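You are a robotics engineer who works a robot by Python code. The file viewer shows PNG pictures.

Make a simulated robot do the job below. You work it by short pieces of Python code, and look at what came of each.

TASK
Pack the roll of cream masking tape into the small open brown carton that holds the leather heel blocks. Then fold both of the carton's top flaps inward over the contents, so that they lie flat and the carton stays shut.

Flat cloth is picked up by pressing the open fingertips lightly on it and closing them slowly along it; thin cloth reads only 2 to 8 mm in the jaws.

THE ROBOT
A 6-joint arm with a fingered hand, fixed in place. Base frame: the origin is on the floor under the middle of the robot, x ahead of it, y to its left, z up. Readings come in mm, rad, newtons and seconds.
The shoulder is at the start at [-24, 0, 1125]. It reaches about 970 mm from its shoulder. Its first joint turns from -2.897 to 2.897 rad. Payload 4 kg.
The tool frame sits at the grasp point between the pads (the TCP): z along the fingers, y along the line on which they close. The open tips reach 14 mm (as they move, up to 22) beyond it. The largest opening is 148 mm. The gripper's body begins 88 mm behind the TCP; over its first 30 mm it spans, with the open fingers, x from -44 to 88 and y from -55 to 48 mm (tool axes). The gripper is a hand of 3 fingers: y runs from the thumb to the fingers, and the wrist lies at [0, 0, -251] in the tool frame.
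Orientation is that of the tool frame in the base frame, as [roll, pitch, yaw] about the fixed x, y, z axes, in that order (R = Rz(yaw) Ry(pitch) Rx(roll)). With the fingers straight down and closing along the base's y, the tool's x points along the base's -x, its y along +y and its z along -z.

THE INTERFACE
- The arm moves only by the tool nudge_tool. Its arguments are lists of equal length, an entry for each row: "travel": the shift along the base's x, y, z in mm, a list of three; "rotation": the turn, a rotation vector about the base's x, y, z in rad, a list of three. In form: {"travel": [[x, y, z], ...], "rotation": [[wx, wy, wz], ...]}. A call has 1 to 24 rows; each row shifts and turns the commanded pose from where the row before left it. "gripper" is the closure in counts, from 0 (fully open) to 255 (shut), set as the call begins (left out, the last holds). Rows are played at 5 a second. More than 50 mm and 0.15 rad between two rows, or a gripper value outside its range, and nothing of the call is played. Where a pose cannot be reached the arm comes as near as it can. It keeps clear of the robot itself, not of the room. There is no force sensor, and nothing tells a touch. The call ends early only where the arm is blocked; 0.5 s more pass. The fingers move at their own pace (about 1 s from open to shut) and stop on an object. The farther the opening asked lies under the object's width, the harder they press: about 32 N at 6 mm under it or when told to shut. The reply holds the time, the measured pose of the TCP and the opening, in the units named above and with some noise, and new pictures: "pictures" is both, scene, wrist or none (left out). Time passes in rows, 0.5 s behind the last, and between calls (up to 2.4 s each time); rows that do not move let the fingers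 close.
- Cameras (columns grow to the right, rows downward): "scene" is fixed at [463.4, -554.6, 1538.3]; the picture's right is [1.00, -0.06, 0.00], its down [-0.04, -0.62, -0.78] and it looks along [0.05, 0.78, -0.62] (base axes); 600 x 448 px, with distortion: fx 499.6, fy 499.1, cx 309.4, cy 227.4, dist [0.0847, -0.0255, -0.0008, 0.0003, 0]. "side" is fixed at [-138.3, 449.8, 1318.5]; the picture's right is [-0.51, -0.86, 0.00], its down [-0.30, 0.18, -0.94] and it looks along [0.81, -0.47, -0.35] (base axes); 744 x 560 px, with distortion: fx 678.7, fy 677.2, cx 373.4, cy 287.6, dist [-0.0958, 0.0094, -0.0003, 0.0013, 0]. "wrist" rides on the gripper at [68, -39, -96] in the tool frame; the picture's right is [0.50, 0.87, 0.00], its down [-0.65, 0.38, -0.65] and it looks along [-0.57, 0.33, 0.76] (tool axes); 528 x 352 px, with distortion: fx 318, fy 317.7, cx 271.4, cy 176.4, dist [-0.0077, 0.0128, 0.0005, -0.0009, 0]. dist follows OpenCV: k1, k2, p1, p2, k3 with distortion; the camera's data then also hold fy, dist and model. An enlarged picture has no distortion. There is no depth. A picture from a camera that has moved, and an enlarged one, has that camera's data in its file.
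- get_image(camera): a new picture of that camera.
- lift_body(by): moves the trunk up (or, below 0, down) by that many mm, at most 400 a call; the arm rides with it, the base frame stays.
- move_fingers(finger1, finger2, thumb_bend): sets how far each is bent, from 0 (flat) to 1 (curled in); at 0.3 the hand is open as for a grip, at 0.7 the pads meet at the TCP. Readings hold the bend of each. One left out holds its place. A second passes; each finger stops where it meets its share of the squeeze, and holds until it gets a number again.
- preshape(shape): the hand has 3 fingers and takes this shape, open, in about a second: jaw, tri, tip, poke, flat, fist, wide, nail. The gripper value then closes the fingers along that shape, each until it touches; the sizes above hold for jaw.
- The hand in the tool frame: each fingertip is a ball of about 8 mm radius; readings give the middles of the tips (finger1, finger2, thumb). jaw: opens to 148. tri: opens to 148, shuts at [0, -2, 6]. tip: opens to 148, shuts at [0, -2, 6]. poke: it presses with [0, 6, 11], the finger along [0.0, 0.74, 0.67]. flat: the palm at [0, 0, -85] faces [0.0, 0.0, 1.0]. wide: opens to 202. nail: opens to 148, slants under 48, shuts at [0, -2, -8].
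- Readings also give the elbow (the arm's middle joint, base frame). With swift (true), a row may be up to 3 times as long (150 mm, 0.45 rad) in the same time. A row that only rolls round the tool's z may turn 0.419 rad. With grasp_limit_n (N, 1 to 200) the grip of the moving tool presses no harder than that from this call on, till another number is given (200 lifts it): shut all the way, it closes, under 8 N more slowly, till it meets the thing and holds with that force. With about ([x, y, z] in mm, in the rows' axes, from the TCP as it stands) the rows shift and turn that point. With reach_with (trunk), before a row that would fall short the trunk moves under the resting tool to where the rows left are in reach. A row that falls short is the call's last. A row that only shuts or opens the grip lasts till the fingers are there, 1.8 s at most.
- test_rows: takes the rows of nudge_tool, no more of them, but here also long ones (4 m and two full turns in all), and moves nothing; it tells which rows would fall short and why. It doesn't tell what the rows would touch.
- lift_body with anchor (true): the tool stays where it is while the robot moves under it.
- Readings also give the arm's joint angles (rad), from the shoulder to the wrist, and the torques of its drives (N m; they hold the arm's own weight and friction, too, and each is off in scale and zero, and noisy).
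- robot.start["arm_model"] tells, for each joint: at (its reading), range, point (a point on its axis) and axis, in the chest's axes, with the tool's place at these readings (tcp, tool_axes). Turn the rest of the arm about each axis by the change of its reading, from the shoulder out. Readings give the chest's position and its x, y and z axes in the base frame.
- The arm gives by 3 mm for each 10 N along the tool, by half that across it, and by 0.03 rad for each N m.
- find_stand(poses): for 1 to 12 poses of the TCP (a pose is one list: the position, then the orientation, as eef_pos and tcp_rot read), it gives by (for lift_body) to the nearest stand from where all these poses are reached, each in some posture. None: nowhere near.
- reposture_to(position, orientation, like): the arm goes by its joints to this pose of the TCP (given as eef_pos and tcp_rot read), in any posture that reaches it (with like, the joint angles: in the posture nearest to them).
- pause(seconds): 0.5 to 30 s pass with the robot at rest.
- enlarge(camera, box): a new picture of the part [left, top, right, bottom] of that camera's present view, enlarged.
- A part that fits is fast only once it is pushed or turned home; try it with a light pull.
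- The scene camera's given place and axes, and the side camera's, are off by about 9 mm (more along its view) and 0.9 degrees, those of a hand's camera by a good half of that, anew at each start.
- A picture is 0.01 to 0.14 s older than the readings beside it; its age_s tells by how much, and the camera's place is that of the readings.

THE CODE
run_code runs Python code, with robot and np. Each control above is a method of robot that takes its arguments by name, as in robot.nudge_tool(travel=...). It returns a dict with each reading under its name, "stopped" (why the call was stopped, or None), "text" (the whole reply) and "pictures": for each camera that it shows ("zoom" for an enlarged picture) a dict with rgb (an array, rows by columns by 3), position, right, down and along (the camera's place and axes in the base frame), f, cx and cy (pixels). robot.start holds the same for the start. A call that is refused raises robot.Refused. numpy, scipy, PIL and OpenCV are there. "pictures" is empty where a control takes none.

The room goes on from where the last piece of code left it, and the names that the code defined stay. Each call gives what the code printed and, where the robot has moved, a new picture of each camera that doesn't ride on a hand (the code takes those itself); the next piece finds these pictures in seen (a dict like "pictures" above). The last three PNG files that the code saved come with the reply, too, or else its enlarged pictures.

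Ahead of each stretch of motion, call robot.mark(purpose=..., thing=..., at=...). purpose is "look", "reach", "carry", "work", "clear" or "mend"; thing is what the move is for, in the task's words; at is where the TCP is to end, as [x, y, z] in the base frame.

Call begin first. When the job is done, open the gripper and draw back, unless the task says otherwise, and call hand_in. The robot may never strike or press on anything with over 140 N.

Request:
begin()

```text
The code runs in /workdir/runs/start0.
time: 0.0
eef_pos: [355.0, -182.2, 1220.4]
tcp_rot: [-3.141, 0.001, -3.142]
finger_gap: 147.9
shape: jaw
bend: [0.3, 0.3, 0.3]
fingertips: [[70.9, 40.9, 6.4], [-71.1, 40.9, 6.6], [-0.3, -81.7, 6.0]]
joint angles: [0.504, -0.023, 0.0, 1.655, 0.065, 1.395, -2.084]
joint torques: [0.21, -10.73, -0.19, -7.61, -0.07, -0.02, 0.02]
elbow: [51.8, -13.0, 1491.2]
trunk travel left (down, up): [-275.0, 42.0]
chest position: [-54.8, -0.1, 1129.3]
chest axes: [[0.9912, 0.0, -0.1322], [0.0, 1.0, 0.0], [0.1322, 0.0, 0.9912]]
at 0 s; pictures: scene, side
```

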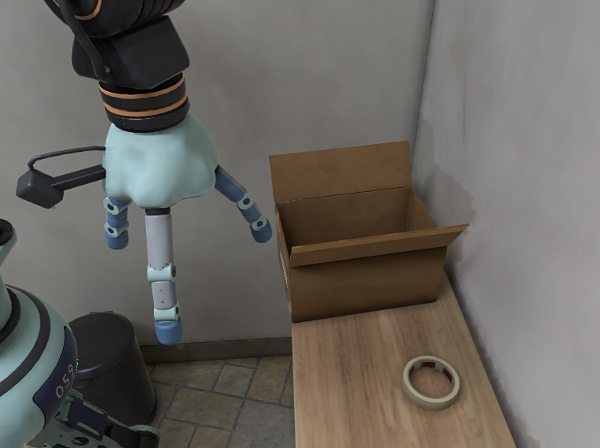

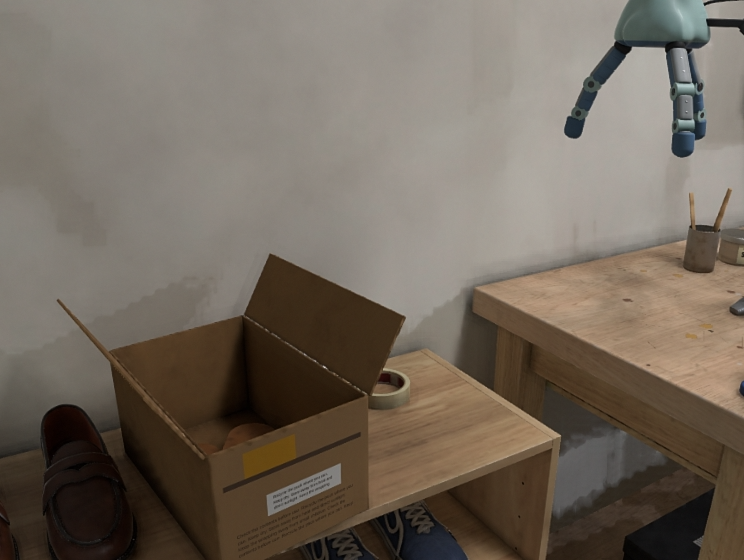

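```python
import numpy as np, cv2
from PIL import Image
print(robot.start.keys())
for k,v in robot.start.items():
    if k!='pictures': print(k, v)
for c,p in robot.start['pictures'].items():
    print(c, {k:v for k,v in p.items() if k!='rgb'})
z1=robot.enlarge(camera='scene', box=[250,120,490,330])
z2=robot.enlarge(camera='side', box=[30,230,470,560])
w=robot.get_image(camera='wrist')
for z,n in ((z1,'z1'),(z2,'z2'),(w,'w')):
    for c,p in z['pictures'].items():
        print(c,p['rgb'].shape, {k:v for k,v in p.items() if k!='rgb'})
        Image.fromarray(p['rgb']).save(n+'.png')
```

```text
dict_keys(['stopped', 'text', 'time', 'eef_pos', 'tcp_rot', 'finger_gap', 'shape', 'bend', 'fingertips', 'joint angles', 'joint torques', 'elbow', 'trunk travel left (down, up)', 'chest position', 'chest axes', 'pictures', 'arm_model'])
stopped None
text time: 0.0
eef_pos: [355.0, -182.2, 1220.4]
tcp_rot: [-3.141, 0.001, -3.142]
finger_gap: 147.9
shape: jaw
bend: [0.3, 0.3, 0.3]
fingertips: [[70.9, 40.9, 6.4], [-71.1, 40.9, 6.6], [-0.3, -81.7, 6.0]]
joint angles: [0.504, -0.023, 0.0, 1.655, 0.065, 1.395, -2.084]
joint torques: [0.21, -10.73, -0.19, -7.61, -0.07, -0.02, 0.02]
elbow: [51.8, -13.0, 1491.2]
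trunk travel left (down, up): [-275.0, 42.0]
chest position: [-54.8, -0.1, 1129.3]
chest axes: [[0.9912, 0.0, -0.1322], [0.0, 1.0, 0.0], [0.1322, 0.0, 0.9912]]
time 0.0
eef_pos [355.0, -182.2, 1220.4]
tcp_rot [-3.141, 0.001, -3.142]
finger_gap 147.9
shape jaw
bend [0.3, 0.3, 0.3]
fingertips [[70.9, 40.9, 6.4], [-71.1, 40.9, 6.6], [-0.3, -81.7, 6.0]]
joint angles [0.504, -0.023, 0.0, 1.655, 0.065, 1.395, -2.084]
joint torques [0.21, -10.73, -0.19, -7.61, -0.07, -0.02, 0.02]
elbow [51.8, -13.0, 1491.2]
trunk travel left (down, up) [-275.0, 42.0]
chest position [-54.8, -0.1, 1129.3]
chest axes [[0.9912, 0.0, -0.1322], [0.0, 1.0, 0.0], [0.1322, 0.0, 0.9912]]
arm_model {'at': [0.5051, -0.02269, 0.0, 1.65422, 0.06528, 1.39365, -2.08375], 'range': [[-2.86234, 2.86234], [-1.46608, 2.05949], [0.0, 0.0], [0.03491, 2.56563], [-2.86234, 2.86234], [-2.00713, 2.00713], [-3.00197, 3.00197]], 'point': [[30.0, 0.0, -167.5], [30.0, 0.0, 0.0], [27.8, 1.2, 112.3], [55.9, -14.3, 375.2], [154.5, -68.8, 406.4], [359.8, -182.4, 392.1], [369.0, -182.4, 322.7]], 'axis': [[0.0, 0.0, -1.0], [0.4839, 0.8751, 0.0], [0.0, 0.0, 0.0], [0.4839, 0.8751, 0.0], [0.8735, -0.483, -0.0607], [0.4864, 0.8713, 0.0651], [0.1327, -0.0001, -0.9912]], 'slides': [False, False, False, False, False, False, False], 'tcp': [393.0, -182.4, 143.7], 'tool_axes': [[-0.9912, -0.0001, -0.1327], [-0.0001, 1.0, -0.0001], [0.1327, -0.0001, -0.9912]]}
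scene {'position': array([ 463.4, -554.6, 1538.3]), 'right': array([ 0.9982, -0.0601,  0.    ]), 'down': array([-0.0373, -0.6192, -0.7843]), 'along': array([ 0.0471,  0.7829, -0.6203]), 'f': 499.6, 'cx': 309.4, 'cy': 227.4, 'fy': 499.1, 'dist': array([ 0.0847, -0.0255, -0.0008,  0.0003,  0.    ]), 'model': 'radial', 'age_s': 0.11}
wrist {'position': array([ 285.4, -221.2, 1317.7]), 'right': array([-4.998e-01,  8.662e-01, -7.000e-04]), 'down': array([0.6558, 0.3789, 0.6529]), 'along': array([ 0.5658,  0.3259, -0.7574]), 'f': 318.0, 'cx': 271.4, 'cy': 176.4, 'fy': 317.7, 'dist': array([-0.0077,  0.0128,  0.0005, -0.0009,  0.    ]), 'model': 'radial', 'age_s': 0.033}
side {'position': array([-138.3,  449.8, 1318.5]), 'right': array([-0.5067, -0.8621,  0.    ]), 'down': array([-0.3048,  0.1791, -0.9354]), 'along': array([ 0.8064, -0.474 , -0.3535]), 'f': 678.7, 'cx': 373.4, 'cy': 287.6, 'fy': 677.2, 'dist': array([-0.0958,  0.0094, -0.0003,  0.0013,  0.    ]), 'model': 'radial', 'age_s': 0.093}
zoom (447, 600, 3) {'position': array([ 463.4, -554.6, 1538.3]), 'right': array([ 0.9982, -0.0601,  0.    ]), 'down': array([-0.0373, -0.6192, -0.7843]), 'along': array([ 0.0471,  0.7829, -0.6203]), 'f': 1067.0, 'cx': 172.4, 'cy': 228.3, 'age_s': 0.11}
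zoom (564, 744, 3) {'position': array([-138.3,  449.8, 1318.5]), 'right': array([-0.5067, -0.8621,  0.    ]), 'down': array([-0.3048,  0.1791, -0.9354]), 'along': array([ 0.8064, -0.474 , -0.3535]), 'f': 1103.5, 'cx': 584.3, 'cy': 98.2, 'age_s': 0.093}
wrist (352, 528, 3) {'position': array([ 285.4, -221.2, 1317.7]), 'right': array([-4.998e-01,  8.662e-01, -7.000e-04]), 'down': array([0.6558, 0.3789, 0.6529]), 'along': array([ 0.5658,  0.3259, -0.7574]), 'f': 318.0, 'cx': 271.4, 'cy': 176.4, 'fy': 317.7, 'dist': array([-0.0077,  0.0128,  0.0005, -0.0009,  0.    ]), 'model': 'radial', 'age_s': 0.033}
at 0 s; pictures: z1.png, z2.png, w.png
```

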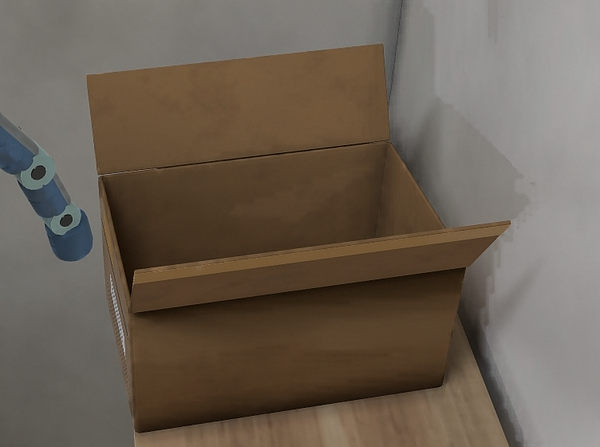

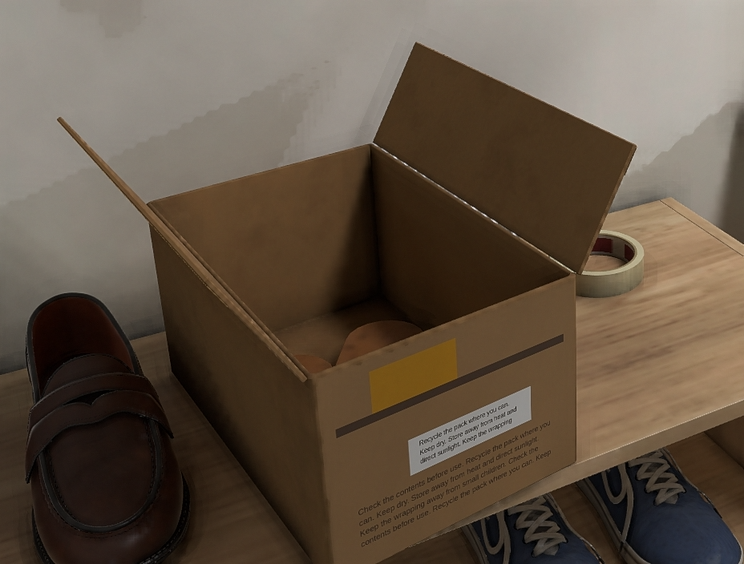

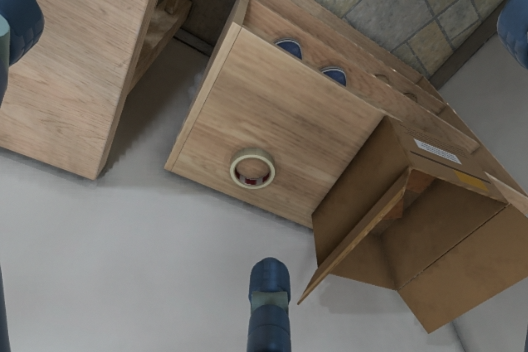

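```python
def zoom(cam, box, name=None):
    z=robot.enlarge(camera=cam, box=box)['pictures']['zoom']
    if name: Image.fromarray(z['rgb']).save(name+'.png')
    return z
def ray(p,u,v):
    f=p['f']; fy=p.get('fy',f)
    if 'dist' in p and p['dist'] is not None:
        K=np.array([[f,0,p['cx']],[0,fy,p['cy']],[0,0,1]])
        x,y=cv2.undistortPoints(np.array([[[u,v]]],float),K,np.array(p['dist'],float))[0,0]
    else:
        x=(u-p['cx'])/f; y=(v-p['cy'])/fy
    d=np.array(p['along'])+x*np.array(p['right'])+y*np.array(p['down'])
    return np.array(p['position'],float), d/np.linalg.norm(d)
def proj(p,X):
    X=np.atleast_2d(np.array(X,float))-p['position']
    c=np.stack([X@p['right'],X@p['down'],X@p['along']],1)
    f=p['f']; fy=p.get('fy',f)
    K=np.array([[f,0,p['cx']],[0,fy,p['cy']],[0,0,1]])
    d=np.array(p['dist'],float) if 'dist' in p else np.zeros(5)
    return cv2.projectPoints(c,np.zeros(3),np.zeros(3),K,d)[0][:,0]
def tri(*obs):
    A=np.zeros((3,3));b=np.zeros(3);R=[]
    for p,u,v in obs:
        o,d=ray(p,u,v);M=np.eye(3)-np.outer(d,d);A+=M;b+=M@o;R.append((o,M))
    X=np.linalg.solve(A,b)
    return X,[round(float(np.linalg.norm(M@(X-o))),1) for o,M in R]
def onz(p,u,v,z):
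    o,d=ray(p,u,v);return o+d*(z-o[2])/d[2]
Z1=z1['pictures']['zoom'];Z2=z2['pictures']['zoom'];W0=w['pictures']['wrist']
np.set_printoptions(precision=1,suppress=True)
ZW=zoom('wrist',[280,100,528,345],'a')
ZT=zoom('scene',[385,340,475,425],'b')
ZT2=zoom('wrist',[215,135,290,200],'c')
for z in (ZW,ZT,ZT2): print(z['rgb'].shape,z['f'],z['cx'],z['cy'])
```

```text
(354, 528, 3) 458.8 135.0 110.5
(447, 600, 3) 2661.8 -334.4 -593.6
(354, 528, 3) 1731.9 366.8 225.6
at 0 s; pictures: a.png, b.png, c.png
```

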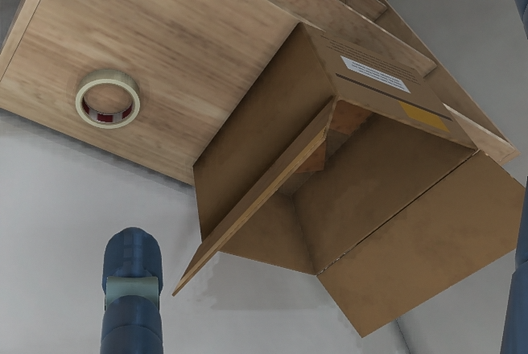

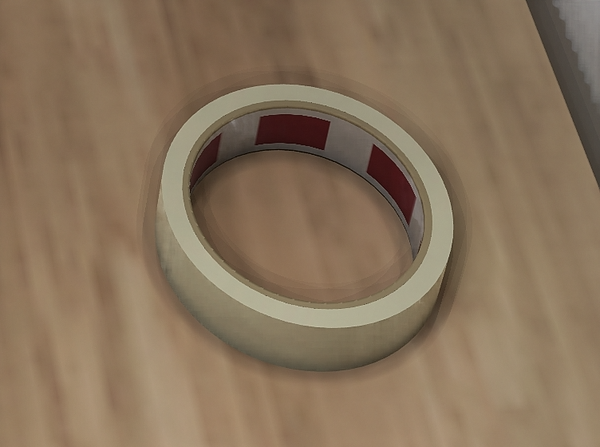

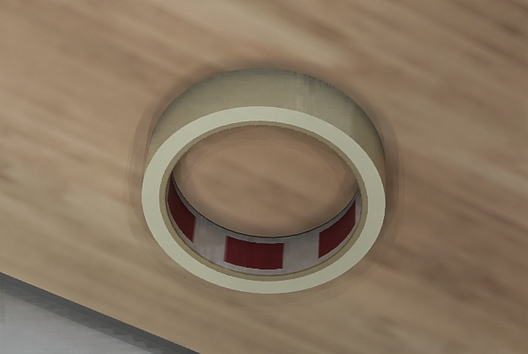

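```python
P={}
P['rim-+']=tri((Z1,100,177),(Z2,311,379),(ZW,477,150))
P['rim++']=tri((Z1,388,141),(Z2,149,205),(ZW,317,274))
P['rim--']=tri((Z1,132,312),(Z2,576,274),(ZW,335,98))
P['rim+-']=tri((Z1,465,267),(Z2,372,144))
P['tip++']=tri((Z1,383,44),(Z2,58,119),(ZW,363,337))
P['tip-+']=tri((Z1,87,75),(Z2,305,380))
P['tip+-']=tri((Z1,510,222),(Z2,416,43),(ZW,174,295))
P['tip--']=tri((Z1,135,270),(Z2,636,146),(ZW,327,134))
P['bot--']=tri((Z1,136,432),(Z2,576,462),(ZW,301,22))
P['bot+-']=tri((Z1,443,386),(ZW,193,167))
P['tape']=tri((ZT,307,205),(ZT2,263,199),(Z2,604,252))
for k,v in P.items(): print(k,v)
a=zoom('side',[350,355,425,420],'a')
b=zoom('side',[170,390,300,490],'b')
c=zoom('wrist',[360,160,450,240],'c')
ZT3=a;ZI=b;ZI2=c
```

```text
rim-+ (array([430.4, 312.1, 929.6]), [15.3, 6.2, 16.3])
rim++ (array([729.4, 352.1, 929.9]), [11.8, 7.7, 14.7])
rim-- (array([457.5, 113.5, 928. ]), [13.1, 6.2, 13.4])
rim+- (array([763.9, 146.9, 923.7]), [2.5, 2.5])
tip++ (array([ 725.7,  404.9, 1015.7]), [12.1, 6.3, 15.3])
tip-+ (array([411.2, 338. , 983.3]), [40.7, 40.7])
tip+- (array([ 765.4,  103.1, 1014.6]), [8.4, 7.1, 11.0])
tip-- (array([ 458.2,   64.7, 1014.1]), [14.5, 6.4, 13.7])
bot-- (array([454.9, 117.4, 769.7]), [15.3, 7.8, 15.0])
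bot+- (array([789.8, 194.1, 728.4]), [3.7, 3.7])
tape (array([691.1, -47.8, 793.5]), [12.4, 11.3, 11.1])
at 0 s; pictures: a.png, b.png, c.png
```

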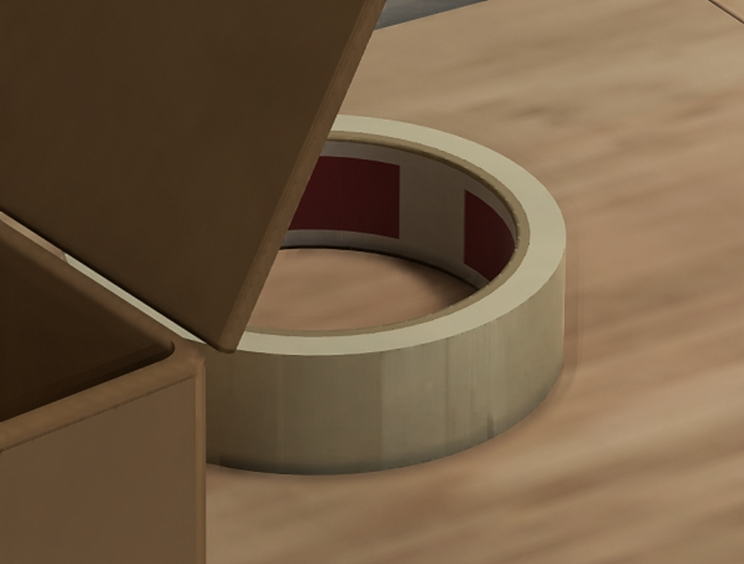

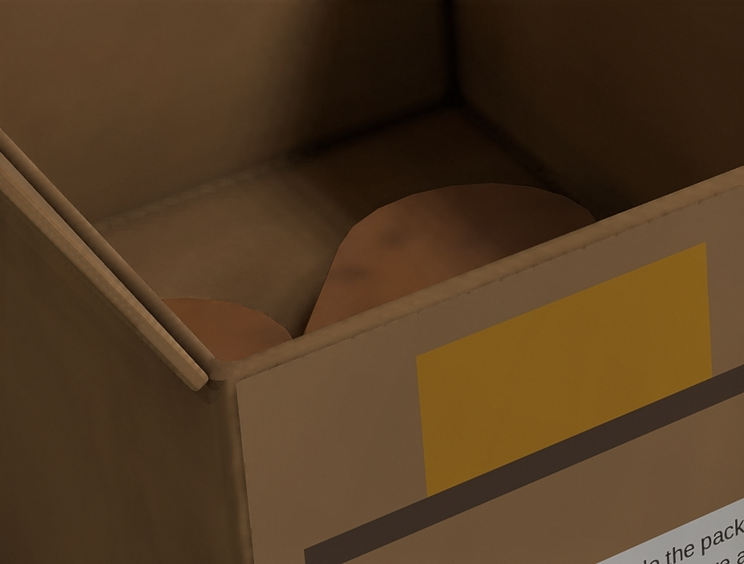

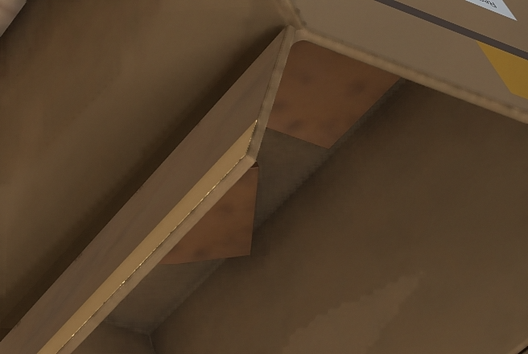

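```python
from scipy.spatial.transform import Rotation as Rot
from PIL import ImageDraw
def Rm(rpy): return Rot.from_euler('xyz',rpy).as_matrix()
def tips(r):
    return np.array(r['eef_pos'])+np.array(r['fingertips'])@Rm(r['tcp_rot']).T
T0=tips(robot.start);print(T0)
def ov(p,pts,name,r=3,scale=1,lines=None):
    im=Image.fromarray(p['rgb'])
    if scale!=1: im=im.resize((int(im.width*scale),int(im.height*scale)),Image.LANCZOS)
    d=ImageDraw.Draw(im)
    if pts is not None and len(pts):
        for u,v in proj(p,pts):
            u=(u+.5)*scale-.5;v=(v+.5)*scale-.5
            d.ellipse([u-r,v-r,u+r,v+r],outline=(255,0,0))
    for L in (lines or []):
        q=(proj(p,L)+.5)*scale-.5
        d.line([tuple(x) for x in q],fill=(0,255,0))
    im.save(name+'.png')
F1=zoom('scene',[90,200,290,350]);ov(F1,T0,'a');print(proj(F1,T0))
F2=zoom('side',[555,70,720,170]);ov(F2,T0,'b');print(proj(F2,T0))
ov(W0,T0,'c',scale=2);print(proj(W0,T0))
```

```text
[[ 284.1 -141.3 1213.9]
 [ 426.1 -141.3 1213.8]
 [ 355.3 -263.9 1214.4]]
[[ 62.7  96.8]
 [474.4  81.7]
 [209.6 356.7]]
[[516.3 414.5]
 [ 56.4 342.1]
 [582.8 339.3]]
[[484.9  59.6]
 [269.5 270.7]
 [ 51.   60.8]]
at 0 s; pictures: a.png, b.png, c.png
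```

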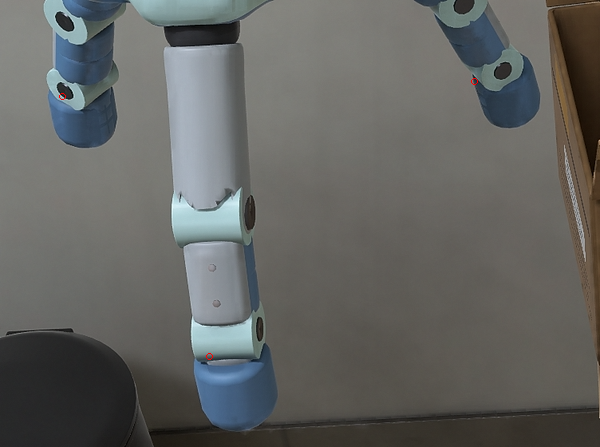

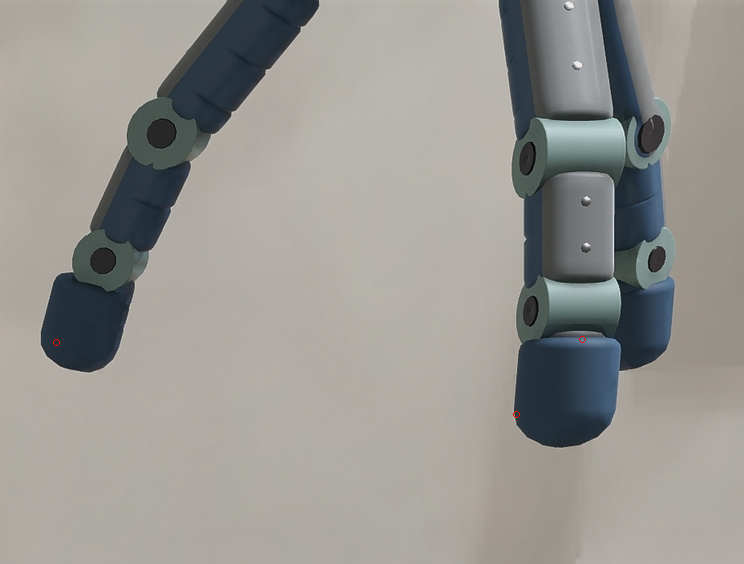

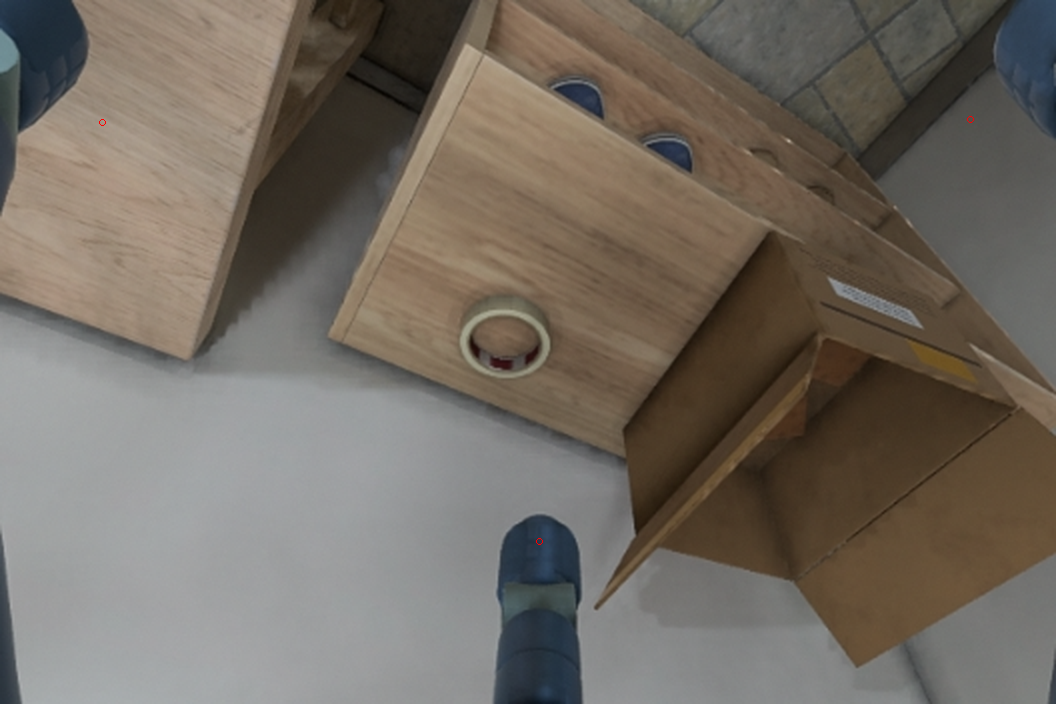

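```python
S1=zoom('side',[400,260,600,460],'a')
S2=zoom('wrist',[70,0,270,200],'b')
S3=zoom('wrist',[440,130,528,260],'c')
```

```text
at 0 s; pictures: a.png, b.png, c.png
```

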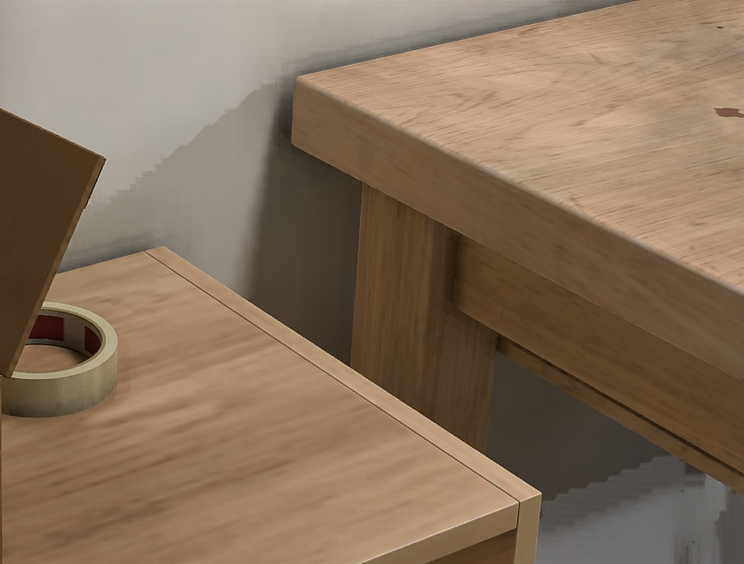

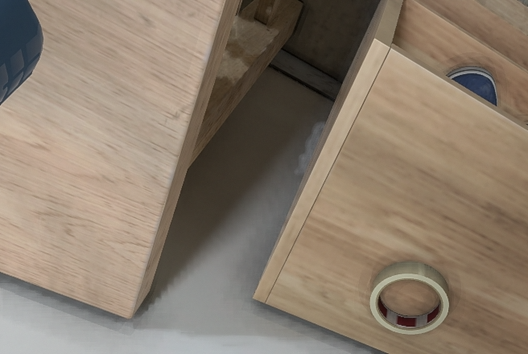

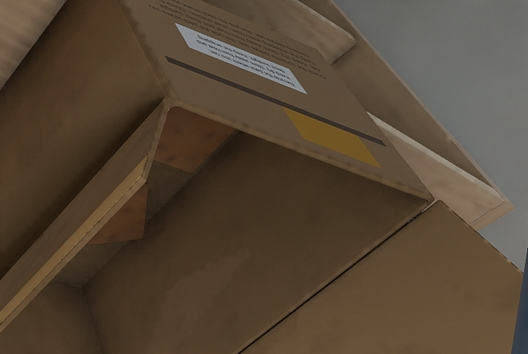

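```python
from scipy.optimize import least_squares
def corr(p,c):
    # c: shift in camera axes (mm), rotation in camera axes (rad)
    B=np.array([p['right'],p['down'],p['along']]).T
    q=dict(p); q['position']=p['position']+B@c[:3]
    B2=B@Rot.from_rotvec(c[3:]).as_matrix()
    q['right'],q['down'],q['along']=B2.T
    return q
def boxpt(b,sx,sy,kind):
    cx,cy,yaw,L,W,z0,H,F,am,ap=b
    ex=np.array([np.cos(yaw),np.sin(yaw),0]);ey=np.array([-np.sin(yaw),np.cos(yaw),0]);ez=np.array([0,0,1.])
    X=np.array([cx,cy,z0])+ex*sx*L/2+ey*sy*W/2
    if kind!='bot': X=X+ez*H
    if kind=='tip':
        a=am if sy<0 else ap
        X=X+F*(ez*np.cos(a)+ey*sy*np.sin(a))-ex*sx*2
    return X
OB=[ # cam, pic, u, v, point
('scene',Z1,99,176,(-1,1,'rim')),('side',Z2,311,379,(-1,1,'rim')),('wrist',S3,433,199,(-1,1,'rim')),
('scene',Z1,389,141,(1,1,'rim')),('side',Z2,149,205,(1,1,'rim')),('wrist',ZW,317,274,(1,1,'rim')),
('scene',Z1,131,312,(-1,-1,'rim')),('side',Z2,576,274,(-1,-1,'rim')),('wrist',S3,165,98,(-1,-1,'rim')),
('scene',Z1,466,267,(1,-1,'rim')),('side',Z2,372,144,(1,-1,'rim')),
('scene',Z1,383,44,(1,1,'tip')),('side',Z2,58,119,(1,1,'tip')),('wrist',ZW,363,337,(1,1,'tip')),
('scene',Z1,87,75,(-1,1,'tip')),
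('scene',Z1,510,222,(1,-1,'tip')),('side',Z2,416,43,(1,-1,'tip')),('wrist',ZW,174,295,(1,-1,'tip')),
('scene',Z1,135,270,(-1,-1,'tip')),('side',Z2,636,146,(-1,-1,'tip')),('wrist',S3,146,177,(-1,-1,'tip')),
('scene',Z1,136,432,(-1,-1,'bot')),('side',Z2,576,462,(-1,-1,'bot')),('wrist',ZW,301,22,(-1,-1,'bot')),
('scene',Z1,443,386,(1,-1,'bot')),('wrist',ZW,193,167,(1,-1,'bot')),('side',Z2,172,372,(1,1,'bot')),
('scene',ZT,307,205,'tape'),('wrist',ZT2,263,199,'tape'),('side',ZT3,310,233,'tape'),
('side',S1,162,246,'sh1'),('wrist',S2,253,298,'sh1'),('side',S1,541,493,'sh2'),('wrist',S2,375,39,'sh2'),
('side',S1,296,76,'tab'),('wrist',S2,131,318,'tab'),
('scene',F1,84,116,'f1'),('scene',F1,508,96,'f2'),('scene',F1,236,390,'th'),
('side',F2,567,398,'f1'),('side',F2,85,328,'f2'),('side',F2,630,325,'th'),
]
CI={'scene':0,'side':1,'wrist':2}
TC0=np.array(robot.start['eef_pos'])
def unpack(x):
    C=x[:18].reshape(3,6); b=x[18:28]
    pts={'tape':x[28:31],'sh1':np.r_[x[31:33],b[5]],'sh2':np.r_[x[33:35],b[5]],'tab':x[35:38]}
    for n,t in zip(('f1','f2','th'),T0):
        d=t-TC0;d[2]=0;d/=np.linalg.norm(d)
        pts[n]=t+d*x[38]+np.array([0,0,x[39]])
    return C,b,pts
def res(x,ob=None,prior=True):
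    C,b,pts=unpack(x);r=[]
    for cam,p,u,v,k in (ob or OB):
        X=pts[k] if isinstance(k,str) else boxpt(b,*k)
        q=corr(p,C[CI[cam]])
        dist=np.linalg.norm(X-q['position'])
        r+=list((proj(q,X)[0]-[u,v])*dist/p['f']/1.5)
    if prior:
        for i,s in enumerate((1,1,.6)):
            r+=list(C[i]/(s*np.array([6,6,12,.011,.011,.011])))
        r+=[(x[38]-4)/2,(x[39]-4)/1.5]
    return np.array(r)
x0=np.r_[np.zeros(18),595,231,.12,305,203,770,158,100,.5,.5,691,-48,793,780,-250,450,-250,780,-350,900,4,4]
sol=least_squares(res,x0,x_scale='jac')
C,BX,PT=unpack(sol.x)
np.set_printoptions(precision=3,suppress=True)
print(C);print(BX);print(PT, sol.x[38:]); print(sol.cost)
sd=np.sqrt(np.diag(np.linalg.inv(sol.jac.T@sol.jac)));print(sd[18:31])
r=res(sol.x,prior=False).reshape(-1,2)*1.5
for o,e in zip(OB,r):
    if np.linalg.norm(e)>2: print(o[0],o[4],e)
```

```text
[[-3.541 -8.368  5.733  0.    -0.014  0.006]
 [-7.315  3.861  5.512  0.006 -0.    -0.001]
 [-0.417  5.151 15.566  0.005 -0.003 -0.01 ]]
[587.293 235.446   0.132 301.033 198.143 776.97  154.246  99.659   0.528
   0.543]
{'tape': array([685.898, -39.103, 799.075]), 'sh1': array([ 791.722, -200.75 ,  776.97 ]), 'sh2': array([ 449.813, -200.816,  776.97 ]), 'tab': array([ 789.06 , -303.488,  877.384]), 'f1': array([ 282.081, -140.096, 1217.734]), 'f2': array([ 428.168, -140.158, 1217.676]), 'th': array([ 355.281, -266.262, 1218.278])} [2.358 3.829]
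33.67232335183326
[3.381 4.661 0.004 3.168 2.163 5.011 1.873 1.216 0.01  0.013 4.231 2.991
 4.966]
side (1, 1, 'rim') [-2.485 -0.695]
wrist (1, 1, 'rim') [-2.577  1.052]
side (-1, -1, 'rim') [1.048 2.538]
wrist (-1, -1, 'rim') [ 3.577 -0.115]
scene (1, -1, 'rim') [ 1.56  -2.097]
scene (1, 1, 'tip') [-2.133 -0.228]
scene (-1, -1, 'tip') [2.    0.643]
side (-1, -1, 'tip') [-2.062 -0.924]
wrist (-1, -1, 'tip') [-2.593  2.829]
wrist (-1, -1, 'bot') [-1.955 -0.724]
at 0 s; pictures: none, as the robot has not moved
```

```python
np.set_printoptions(precision=1,suppress=True)
def cc(cam,p): return corr(p,C[CI[cam]])
yaw=BX[2];EX=np.array([np.cos(yaw),np.sin(yaw),0]);EY=np.array([-np.sin(yaw),np.cos(yaw),0]);EZ=np.array([0,0,1.])
OC=np.array([BX[0],BX[1],BX[5]])
def tob(X): return np.array([(X-OC)@EX,(X-OC)@EY,(X-OC)[2]])
def frb(a): return OC+a[0]*EX+a[1]*EY+a[2]*EZ
def fitcircle(pts):
    pts=np.array(pts)[:,:2];A=np.c_[2*pts,np.ones(len(pts))];s=np.linalg.lstsq(A,(pts**2).sum(1),rcond=None)[0]
    return s[:2],np.sqrt(s[2]+s[:2]@s[:2])
def ringpts(p,thr=None):
    im=p['rgb'].astype(float)
    m=((im[...,1]>150)&(im[...,1]>im[...,0]-12)&(im[...,0]-im[...,2]>15)).astype(np.uint8)
    m=cv2.morphologyEx(m,cv2.MORPH_OPEN,np.ones((3,3),np.uint8))
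    cs,_=cv2.findContours(m,cv2.RETR_EXTERNAL,cv2.CHAIN_APPROX_NONE)
    return max(cs,key=cv2.contourArea)[:,0,:].astype(float)
for cam,p in (('scene',ZT),('wrist',ZT2)):
    c=ringpts(p)[::10];q=cc(cam,p)
    print(cam,fitcircle([onz(q,u,v,800) for u,v in c]))
for h in (25,45,65):
    print(h)
    q=cc('side',ZI);print([tob(onz(q,u,v,BX[5]+h))[:2] for u,v in [(305,335),(345,235),(400,200),(490,183),(570,200),(595,220),(160,300),(230,300),(290,335)]])
    q=cc('wrist',ZI2);print([tob(onz(q,u,v,BX[5]+h))[:2] for u,v in [(330,148),(268,128),(400,80),(258,168),(252,255),(165,262)]])
print(tob(onz(cc('side',ZI),455,100,BX[5]+3)))
R0=Rm(robot.start['tcp_rot'])
def rpy(R): return Rot.from_matrix(R).as_euler('xyz')
Rg=Rot.from_euler('z',-np.radians(22.4)).as_matrix()@Rm([np.pi,0,np.pi])
poses=[[686,-39,790,*rpy(Rg)],[650,240,800,*rpy(Rg)],[650,240,1080,*rpy(Rg)],[590,420,1000,*rpy(Rg)]]
for ps in ([poses[0]],[poses[1]],[poses[2]],[poses[3]],poses):
    print(robot.find_stand(poses=ps)['text'])
print(robot.test_rows(travel=[[331,143,-330],[0,0,-100],[0,0,290],[-36,280,0],[0,0,-280]],rotation=[[0,0,-.39],[0,0,0],[0,0,0],[0,0,0],[0,0,0]])['text'])
```

```text
scene (array([685.8, -37.4]), np.float64(43.457420391386435))
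wrist (array([686.2, -39.4]), np.float64(46.23339853779602))
25
[array([37. ,  2.2]), array([ 71. , -25.4]), array([ 77.2, -43.9]), array([ 70.3, -66. ]), array([ 50.5, -78.2]), array([ 38.4, -78.5]), array([72.4, 23.5]), array([61.9, 10. ]), array([39.2,  5.1])]
[array([-28.1,  72.3]), array([-27. ,  35.7]), array([-76.8,  73.1]), array([-2.8, 48.5]), array([51. , 86.5]), array([73.9, 47.6])]
45
[array([ 8.8, 14.3]), array([ 41.5, -12.2]), array([ 47.4, -30. ]), array([ 40.8, -51.2]), array([ 21.8, -62.9]), array([ 10.2, -63.2]), array([42.8, 34.7]), array([32.7, 21.8]), array([10.9, 17.1])]
[array([-40.6,  53.4]), array([-39.6,  18.2]), array([-87.4,  54.2]), array([-16.4,  30.5]), array([35.4, 67. ]), array([57.3, 29.6])]
65
[array([-19.4,  26.4]), array([11.9,  1. ]), array([ 17.7, -16.1]), array([ 11.3, -36.4]), array([ -6.9, -47.7]), array([-18.1, -47.9]), array([13.2, 46. ]), array([ 3.5, 33.6]), array([-17.4,  29. ])]
[array([-53.2,  34.5]), array([-52.2,   0.7]), array([-98. ,  35.2]), array([-29.9,  12.5]), array([19.7, 47.5]), array([40.7, 11.6])]
[147.3 -95.5   3. ]
by: None
by: None
by: None
by: None
by: None
would fall short: row 3, 4, 5 (row 3: the arm is stretched; short by 59.0 mm and 0.0 rad; another posture of the arm reaches the last pose; with reach_with the robot looks for a place from which the rows are in reach)
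fingertips at the last pose, as now bent (base frame): [[599.0, 306.0, 794.0], [731.0, 252.0, 794.0], [618.0, 165.0, 794.0]]
at 0 s; pictures: scene, side
```

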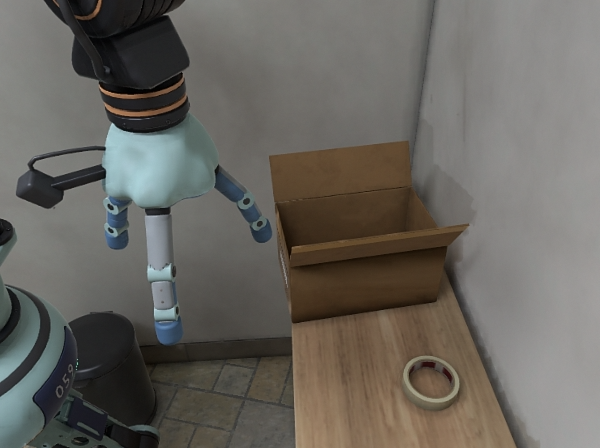

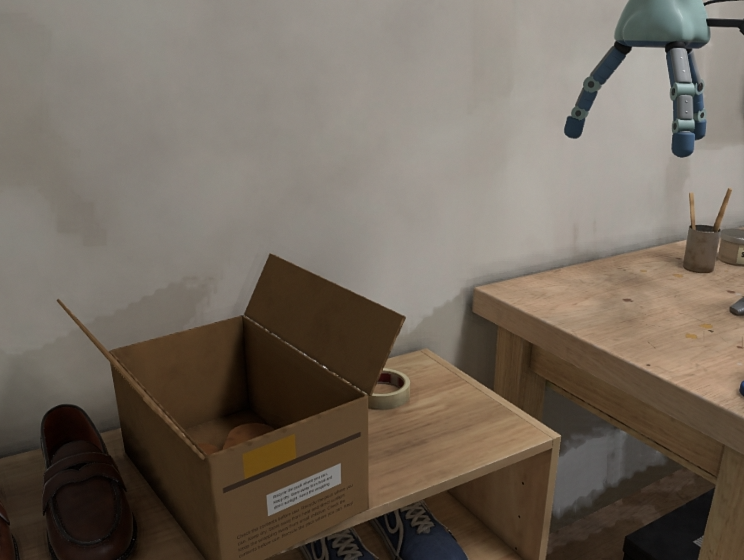

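```python
def fl(a): return [float(x) for x in a]
print(robot.find_stand(poses=[fl([*robot.start['eef_pos'],*robot.start['tcp_rot']])]))
for x in (600,640,660,680,700,730,760):
    print(x, [robot.find_stand(poses=[fl([x,-39,z,*rpy(Rg)])])['text'] for z in (600,700,790,900,1050)])
for x in (686,695,705,720,750):
    print(x, robot.test_rows(travel=[[x-355,143,-330],[0,0,-100]],rotation=[[0,0,-.39],[0,0,0]])['text'])
```

```text
{'stopped': None, 'text': 'by: 0.0', 'by': 0.0, 'pictures': {}}
600 ['by: -200.0', 'by: -200.0', 'by: 0.0', 'by: 0.0', 'by: 0.0']
640 ['by: -200.0', 'by: -200.0', 'by: 0.0', 'by: 0.0', 'by: None']
660 ['by: None', 'by: None', 'by: None', 'by: 0.0', 'by: None']
680 ['by: None', 'by: None', 'by: None', 'by: None', 'by: None']
700 ['by: None', 'by: None', 'by: None', 'by: None', 'by: None']
730 ['by: None', 'by: None', 'by: None', 'by: None', 'by: None']
760 ['by: None', 'by: None', 'by: None', 'by: None', 'by: None']
686 every row is in reach
fingertips at the last pose, as now bent (base frame): [[635.0, 26.0, 784.0], [767.0, -28.0, 784.0], [654.0, -115.0, 784.0]]
695 every row is in reach
fingertips at the last pose, as now bent (base frame): [[644.0, 26.0, 784.0], [776.0, -28.0, 784.0], [663.0, -115.0, 784.0]]
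705 would fall short: row 1, 2 (row 1: the arm is stretched; short by 9.0 mm and 0.0 rad; no clear posture reaches the last pose from here; it does with the tool turned by [0.209, -0.489, 0.0] rad about the base axes; with reach_with the robot looks for a place from which the rows are in reach)
fingertips at the last pose, as now bent (base frame): [[654.0, 26.0, 784.0], [786.0, -28.0, 784.0], [673.0, -115.0, 784.0]]
720 would fall short: row 1, 2 (row 1: the arm is stretched; short by 30.0 mm and 0.017 rad; no clear posture reaches the last pose from here; it does with the tool turned by [0.209, -0.489, 0.0] rad about the base axes; with reach_with the robot looks for a place from which the rows are in reach)
fingertips at the last pose, as now bent (base frame): [[669.0, 26.0, 784.0], [801.0, -28.0, 784.0], [688.0, -115.0, 784.0]]
750 would fall short: row 1, 2 (row 1: the arm is stretched; short by 72.0 mm and 0.052 rad; no clear posture reaches the last pose from here; it does with the tool turned by [-0.192, -0.489, 0.0] rad about the base axes; with reach_with the robot looks for a place from which the rows are in reach)
fingertips at the last pose, as now bent (base frame): [[699.0, 26.0, 784.0], [831.0, -28.0, 784.0], [718.0, -115.0, 784.0]]
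at 0 s; pictures: scene, side
```

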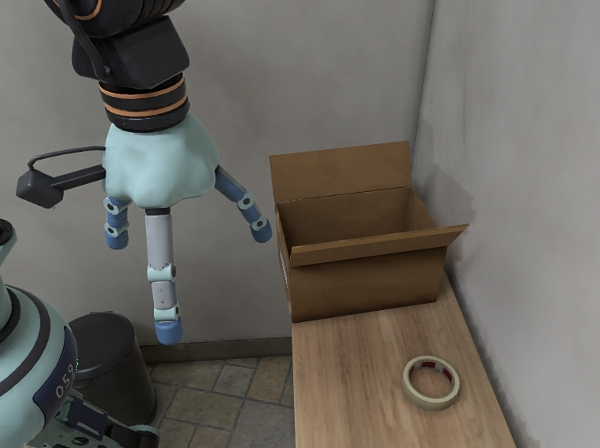

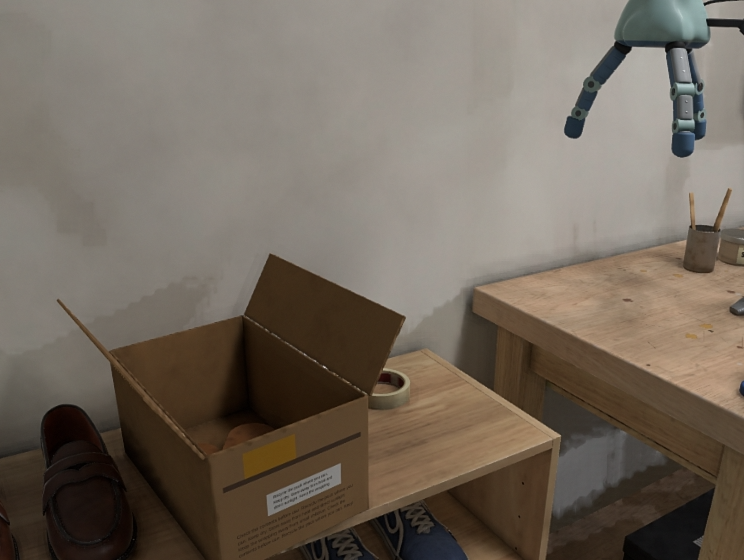

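```python
from scipy.spatial.transform import Slerp
from scipy.interpolate import PchipInterpolator, CubicSpline
cmd={'p':np.array([355.0,-182.2,1220.4]),'R':Rm([np.pi,0,np.pi])}
LOG=[]
def plan(wps,step=40,rstep=0.12,ease=True,smooth=True,start=None):
    s0=start or cmd
    Pp=np.array([s0['p']]+[np.array(w[0],float) for w in wps]);Rs=[s0['R']]
    for w in wps: Rs.append(w[1] if w[1] is not None else Rs[-1])
    Rs=Rot.from_matrix(np.array(Rs))
    seg=[max(np.linalg.norm(Pp[i+1]-Pp[i])/step,(Rs[i+1]*Rs[i].inv()).magnitude()/rstep,1e-3) for i in range(len(wps))]
    s=np.r_[0,np.cumsum(seg)]
    f=PchipInterpolator(s,Pp) if smooth and len(wps)>1 else (lambda t:np.stack([np.interp(t,s,Pp[:,k]) for k in range(3)],-1))
    sl=Slerp(s,Rs)
    tt=np.linspace(0,s[-1],400);pp=f(tt);rr=sl(tt)
    ds=np.maximum(np.linalg.norm(np.diff(pp,axis=0),axis=1)/step,(rr[1:]*rr[:-1].inv()).magnitude()/rstep)
    S=np.r_[0,np.cumsum(ds)]
    n=int(np.ceil(S[-1]+(1.0 if ease else 0)))
    wgt=np.ones(n)
    if ease and n>=3: wgt[0]=wgt[-1]=0.5
    u=np.r_[0,np.cumsum(wgt)]/wgt.sum()*S[-1]
    t=np.clip(np.interp(u,S,tt),0,s[-1])
    pp=f(t);rr=sl(t)
    return np.diff(pp,axis=0),(rr[1:]*rr[:-1].inv()).as_rotvec(),pp,rr
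def test(wps,**k):
    tr,ro,pp,rr=plan(wps,**k)
    print(len(tr),'rows:',robot.test_rows(travel=tr.tolist(),rotation=ro.tolist())['text'])
def show(r):
    print('stopped',r['stopped'],'t',r['time'],'pos',r['eef_pos'],'err',np.array(r['eef_pos'])-cmd['p'],'rot err',np.degrees(Rot.from_matrix(Rm(r['tcp_rot'])@cmd['R'].T).as_rotvec()),'gap',r['finger_gap'],'bend',r['bend'])
    print(' tips',r['fingertips'],'\n q',r['joint angles'],'tau',r['joint torques'],'elbow',r['elbow'],'chest',r['chest position'])
def go(wps,gripper=None,pictures=None,extra={},**k):
    tr,ro,pp,rr=plan(wps,**k)
    assert len(tr)<=24,len(tr)
    kw=dict(travel=tr.tolist(),rotation=ro.tolist(),**extra)
    if gripper is not None: kw['gripper']=gripper
    if pictures: kw['pictures']=pictures
    r=robot.nudge_tool(**kw)
    cmd['p']=pp[-1].copy();cmd['R']=rr[-1].as_matrix()
    LOG.append(r);show(r)
    if r['stopped']: print(r['text'])
    return r
def Ry(d): return Rot.from_euler('y',d,degrees=True).as_matrix()
def Rz(d): return Rot.from_euler('z',d,degrees=True).as_matrix()
def Rx(d): return Rot.from_euler('x',d,degrees=True).as_matrix()
RG=Ry(-3)@Rg
print(RG[:,2])
test([([520,-110,1100],Slerp([0,1],Rot.from_matrix([cmd['R'],RG]))(0.6).as_matrix()),([650,-48,925],RG),([684,-39,850],RG),([686,-39,802],RG)])
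robot.mark(purpose='reach',thing='roll of cream masking tape',at=[686,-39,802])
r=go([([520,-110,1095],Slerp([0,1],Rot.from_matrix([cmd['R'],RG]))(0.6).as_matrix()),([650,-48,925],RG)],gripper=36,pictures='wrist',step=45)
W1=r['pictures']['wrist'];r1=r
ov(cc('wrist',W1),[PT['tape']],'a',scale=2)
```

```text
[ 0.1  0.  -1. ]
16 rows: every row is in reach
fingertips at the last pose, as now bent (base frame): [[636.0, 26.0, 793.0], [767.0, -28.0, 800.0], [655.0, -115.0, 794.0]]
stopped None t 2.7 pos [647.4, -49.0, 924.0] err [-2.6 -1.  -1. ] rot err [-0.2  0.2 -0. ] gap 125.0 bend [0.36, 0.36, 0.36]
 tips [[62.1, 36.0, 5.5], [-61.8, 35.7, 5.6], [-0.1, -71.2, 6.5]] 
 q [0.073, 0.869, 0.0, 1.035, 0.01, 1.058, -1.257] tau [0.22, -23.61, -0.11, -7.37, 0.02, -0.09, -0.02] elbow [312.7, -23.2, 1294.3] chest [-54.9, -0.2, 1129.3]
at 3 s; pictures: scene, side, a.png
```

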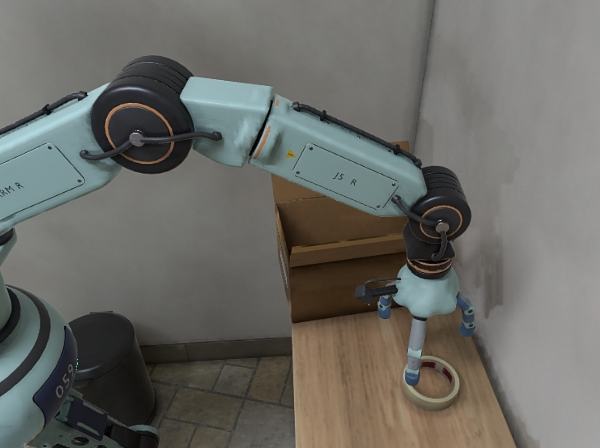

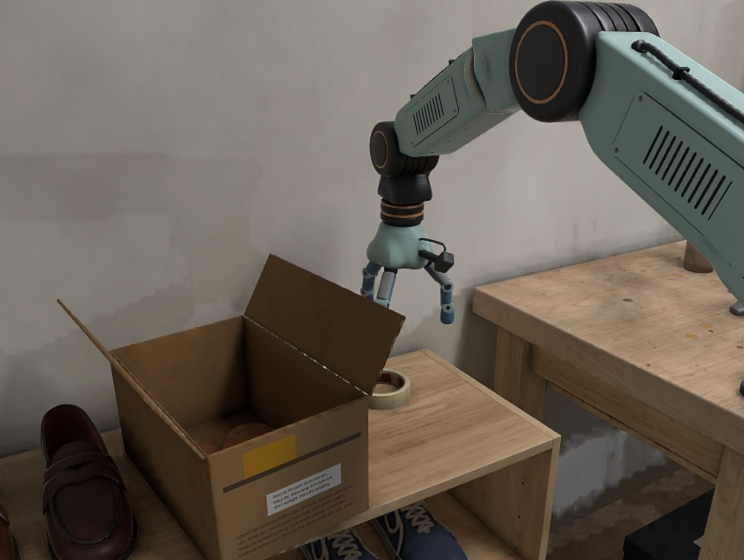

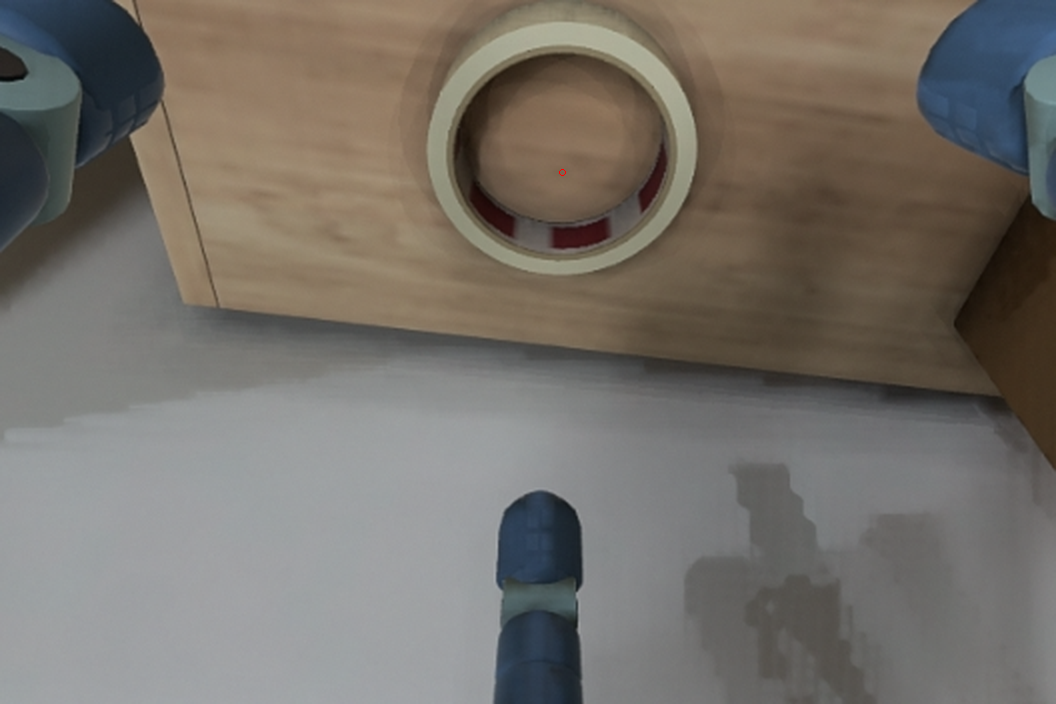

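```python
G1=zoom('scene',[360,280,490,400],'a');T1=tips(r1);ov(cc('scene',G1),T1,'a')
G2=zoom('side',[350,250,470,340],'b');ov(cc('side',G2),T1,'b')
G3=zoom('wrist',[190,0,380,150],'c')
print(T1, proj(cc('scene',G1),T1), proj(cc('side',G2),T1))
```

```text
[[ 604.     7.9  916.1]
 [ 718.3  -39.6  921.9]
 [ 620.7 -114.9  916.4]] [[148.7 127.6]
 [439.  190.3]
 [244.6 363.1]] [[199.5 561.8]
 [126.6 336.3]
 [598.9 428.2]]
at 3 s; pictures: a.png, b.png, c.png
```

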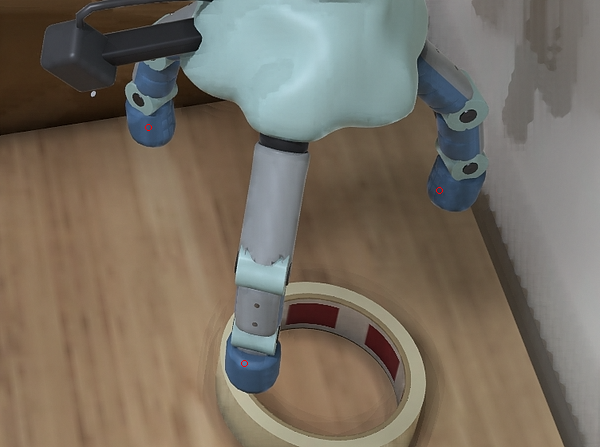

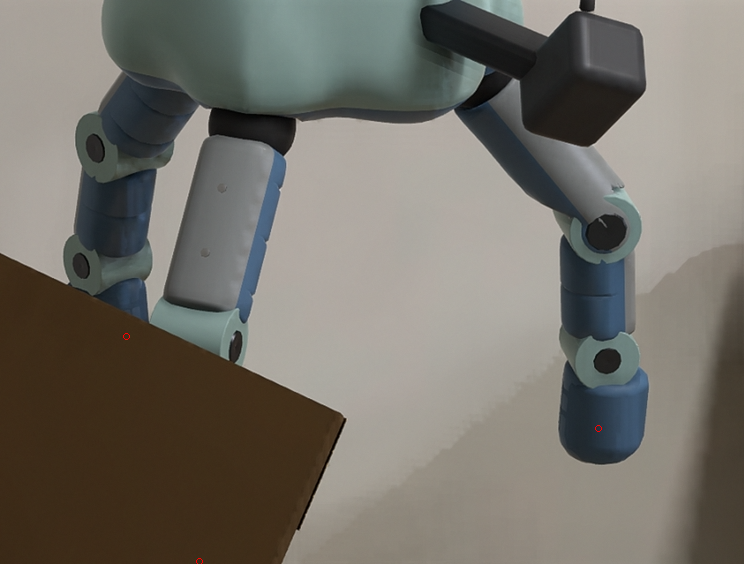

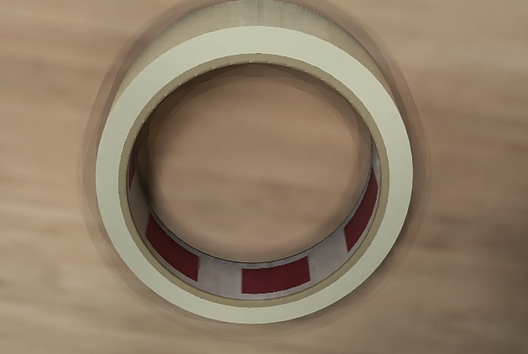

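```python
ringobs=[('scene',ZT,np.array([(285,84),(200,108),(164,185),(190,255),(260,309),(340,327),(420,298),(453,222),(425,150),(360,101)],float)),
('wrist',ZT2,ringpts(ZT2)[::40]),('wrist',G3,np.array([(253,26),(160,54),(110,112),(95,178),(120,256),(180,307),(250,323),(330,304),(390,252),(413,177),(395,108),(340,52)],float))]
OB2=[o for o in OB if o[4]!='tape' or o[0]=='side']+[('wrist',W1,91.8,151,'sh1'),('wrist',W1,477.3,161.3,(1,-1,'bot')),
('scene',G1,151,126,'f1b'),('scene',G1,456,186,'f2b'),('scene',G1,252,365,'thb'),('side',G2,603,420,'thb')]
_un=unpack
def unpack2(x):
    C,b,pts=_un(x)
    for n,t in zip(('f1b','f2b','thb'),T1):
        d=t-np.array(r1['eef_pos']);d[2]=0;d/=np.linalg.norm(d)
        pts[n]=t+d*x[38]+np.array([0,0,x[39]])
    return C,b,pts
def res2(x,prior=True):
    C,b,pts=unpack2(x);r=[]
    for cam,p,u,v,k in OB2:
        X=pts[k] if isinstance(k,str) else boxpt(b,*k)
        q=corr(p,C[CI[cam]])
        dist=np.linalg.norm(X-q['position'])
        r+=list((proj(q,X)[0]-[u,v])*dist/p['f']/1.5)
    for cam,p,uv in ringobs:
        q=corr(p,C[CI[cam]])
        for u,v in uv: r.append((np.linalg.norm(onz(q,u,v,x[30])-x[28:31])-x[40])/1.5)
    if prior:
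        for i,s in enumerate((1,1,.6)):
            r+=list(C[i]/(s*np.array([6,6,12,.011,.011,.011])))
        r+=[(x[38]-4)/2,(x[39]-4)/1.5]
    return np.array(r)
sol2=least_squares(res2,np.r_[sol.x,46],x_scale='jac')
C,BX,PT=unpack2(sol2.x)
np.set_printoptions(precision=3,suppress=True)
print(C);print(BX);print(PT, sol2.x[38:]); print(sol2.cost)
sd=np.sqrt(np.diag(np.linalg.inv(sol2.jac.T@sol2.jac)));print(sd[18:31])
np.set_printoptions(precision=1,suppress=True)
rr_=res2(sol2.x,prior=False)*1.5
for o,e in zip(OB2,rr_[:2*len(OB2)].reshape(-1,2)):
    if np.linalg.norm(e)>2.5: print(o[0],o[4],e)
print(rr_[2*len(OB2):])
yaw=BX[2];EX=np.array([np.cos(yaw),np.sin(yaw),0]);EY=np.array([-np.sin(yaw),np.cos(yaw),0]);OC=np.array([BX[0],BX[1],BX[5]])
th=np.linspace(0,2*np.pi,40)
def circ(c,r): return np.array(c)+r*np.c_[np.cos(th),np.sin(th),0*th]
tp=PT['tape']
ov(cc('wrist',G3),None,'a',scale=2,lines=[circ(tp,sol2.x[40]),circ(tp-[0,0,24],38),circ(tp,38)])
ov(cc('scene',ZT),None,'b',scale=1.5,lines=[circ(tp,sol2.x[40]),circ(tp-[0,0,24],sol2.x[40])])
```

```text
[[-3.914 -6.668 10.833  0.003 -0.016  0.007]
 [-4.93   2.859 11.407  0.007 -0.001 -0.   ]
 [ 1.155  5.612 17.977  0.005 -0.002 -0.01 ]]
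[583.929 232.985   0.132 297.594 195.959 782.45  152.403  98.678   0.532
   0.54 ]
{'tape': array([681.479, -38.236, 805.604]), 'sh1': array([ 785.507, -197.835,  782.45 ]), 'sh2': array([ 448.153, -198.001,  782.45 ]), 'tab': array([ 781.839, -298.72 ,  882.609]), 'f1': array([ 282.517, -140.348, 1217.795]), 'f2': array([ 427.731, -140.409, 1217.737]), 'th': array([ 355.279, -265.758, 1218.339]), 'f1b': array([602.926,   9.412, 920.04 ]), 'f2b': array([720.173, -39.333, 925.757]), 'thb': array([ 619.994, -116.601,  920.294])} [ 1.854  3.89  45.666]
37.869465210152704
[1.244 1.707 0.003 0.97  0.967 2.036 0.932 0.747 0.009 0.013 1.05  1.258
 2.107]
wrist (1, 1, 'rim') [-2.5  0.9]
side (-1, -1, 'rim') [0.9 2.4]
wrist (-1, -1, 'rim') [ 3.8 -0.3]
scene (1, -1, 'rim') [ 1.2 -2.7]
wrist (-1, -1, 'tip') [-2.6  2.5]
[ 0.1  0.6 -0.2 -0.5 -0.8 -0.1 -0.2 -0.2  0.4  0.2  0.3 -0.1  0.2  0.1
 -0.1  0.2 -0.  -0.4 -0.5 -0.3 -0.3 -0.2 -0.1  0.2 -0.1  0.1  0.1  0.5
  0.4  0.3  0.2  0.1 -0.1 -0.   0.5  0.3 -0.2 -0.5]
at 3 s; pictures: a.png, b.png
```

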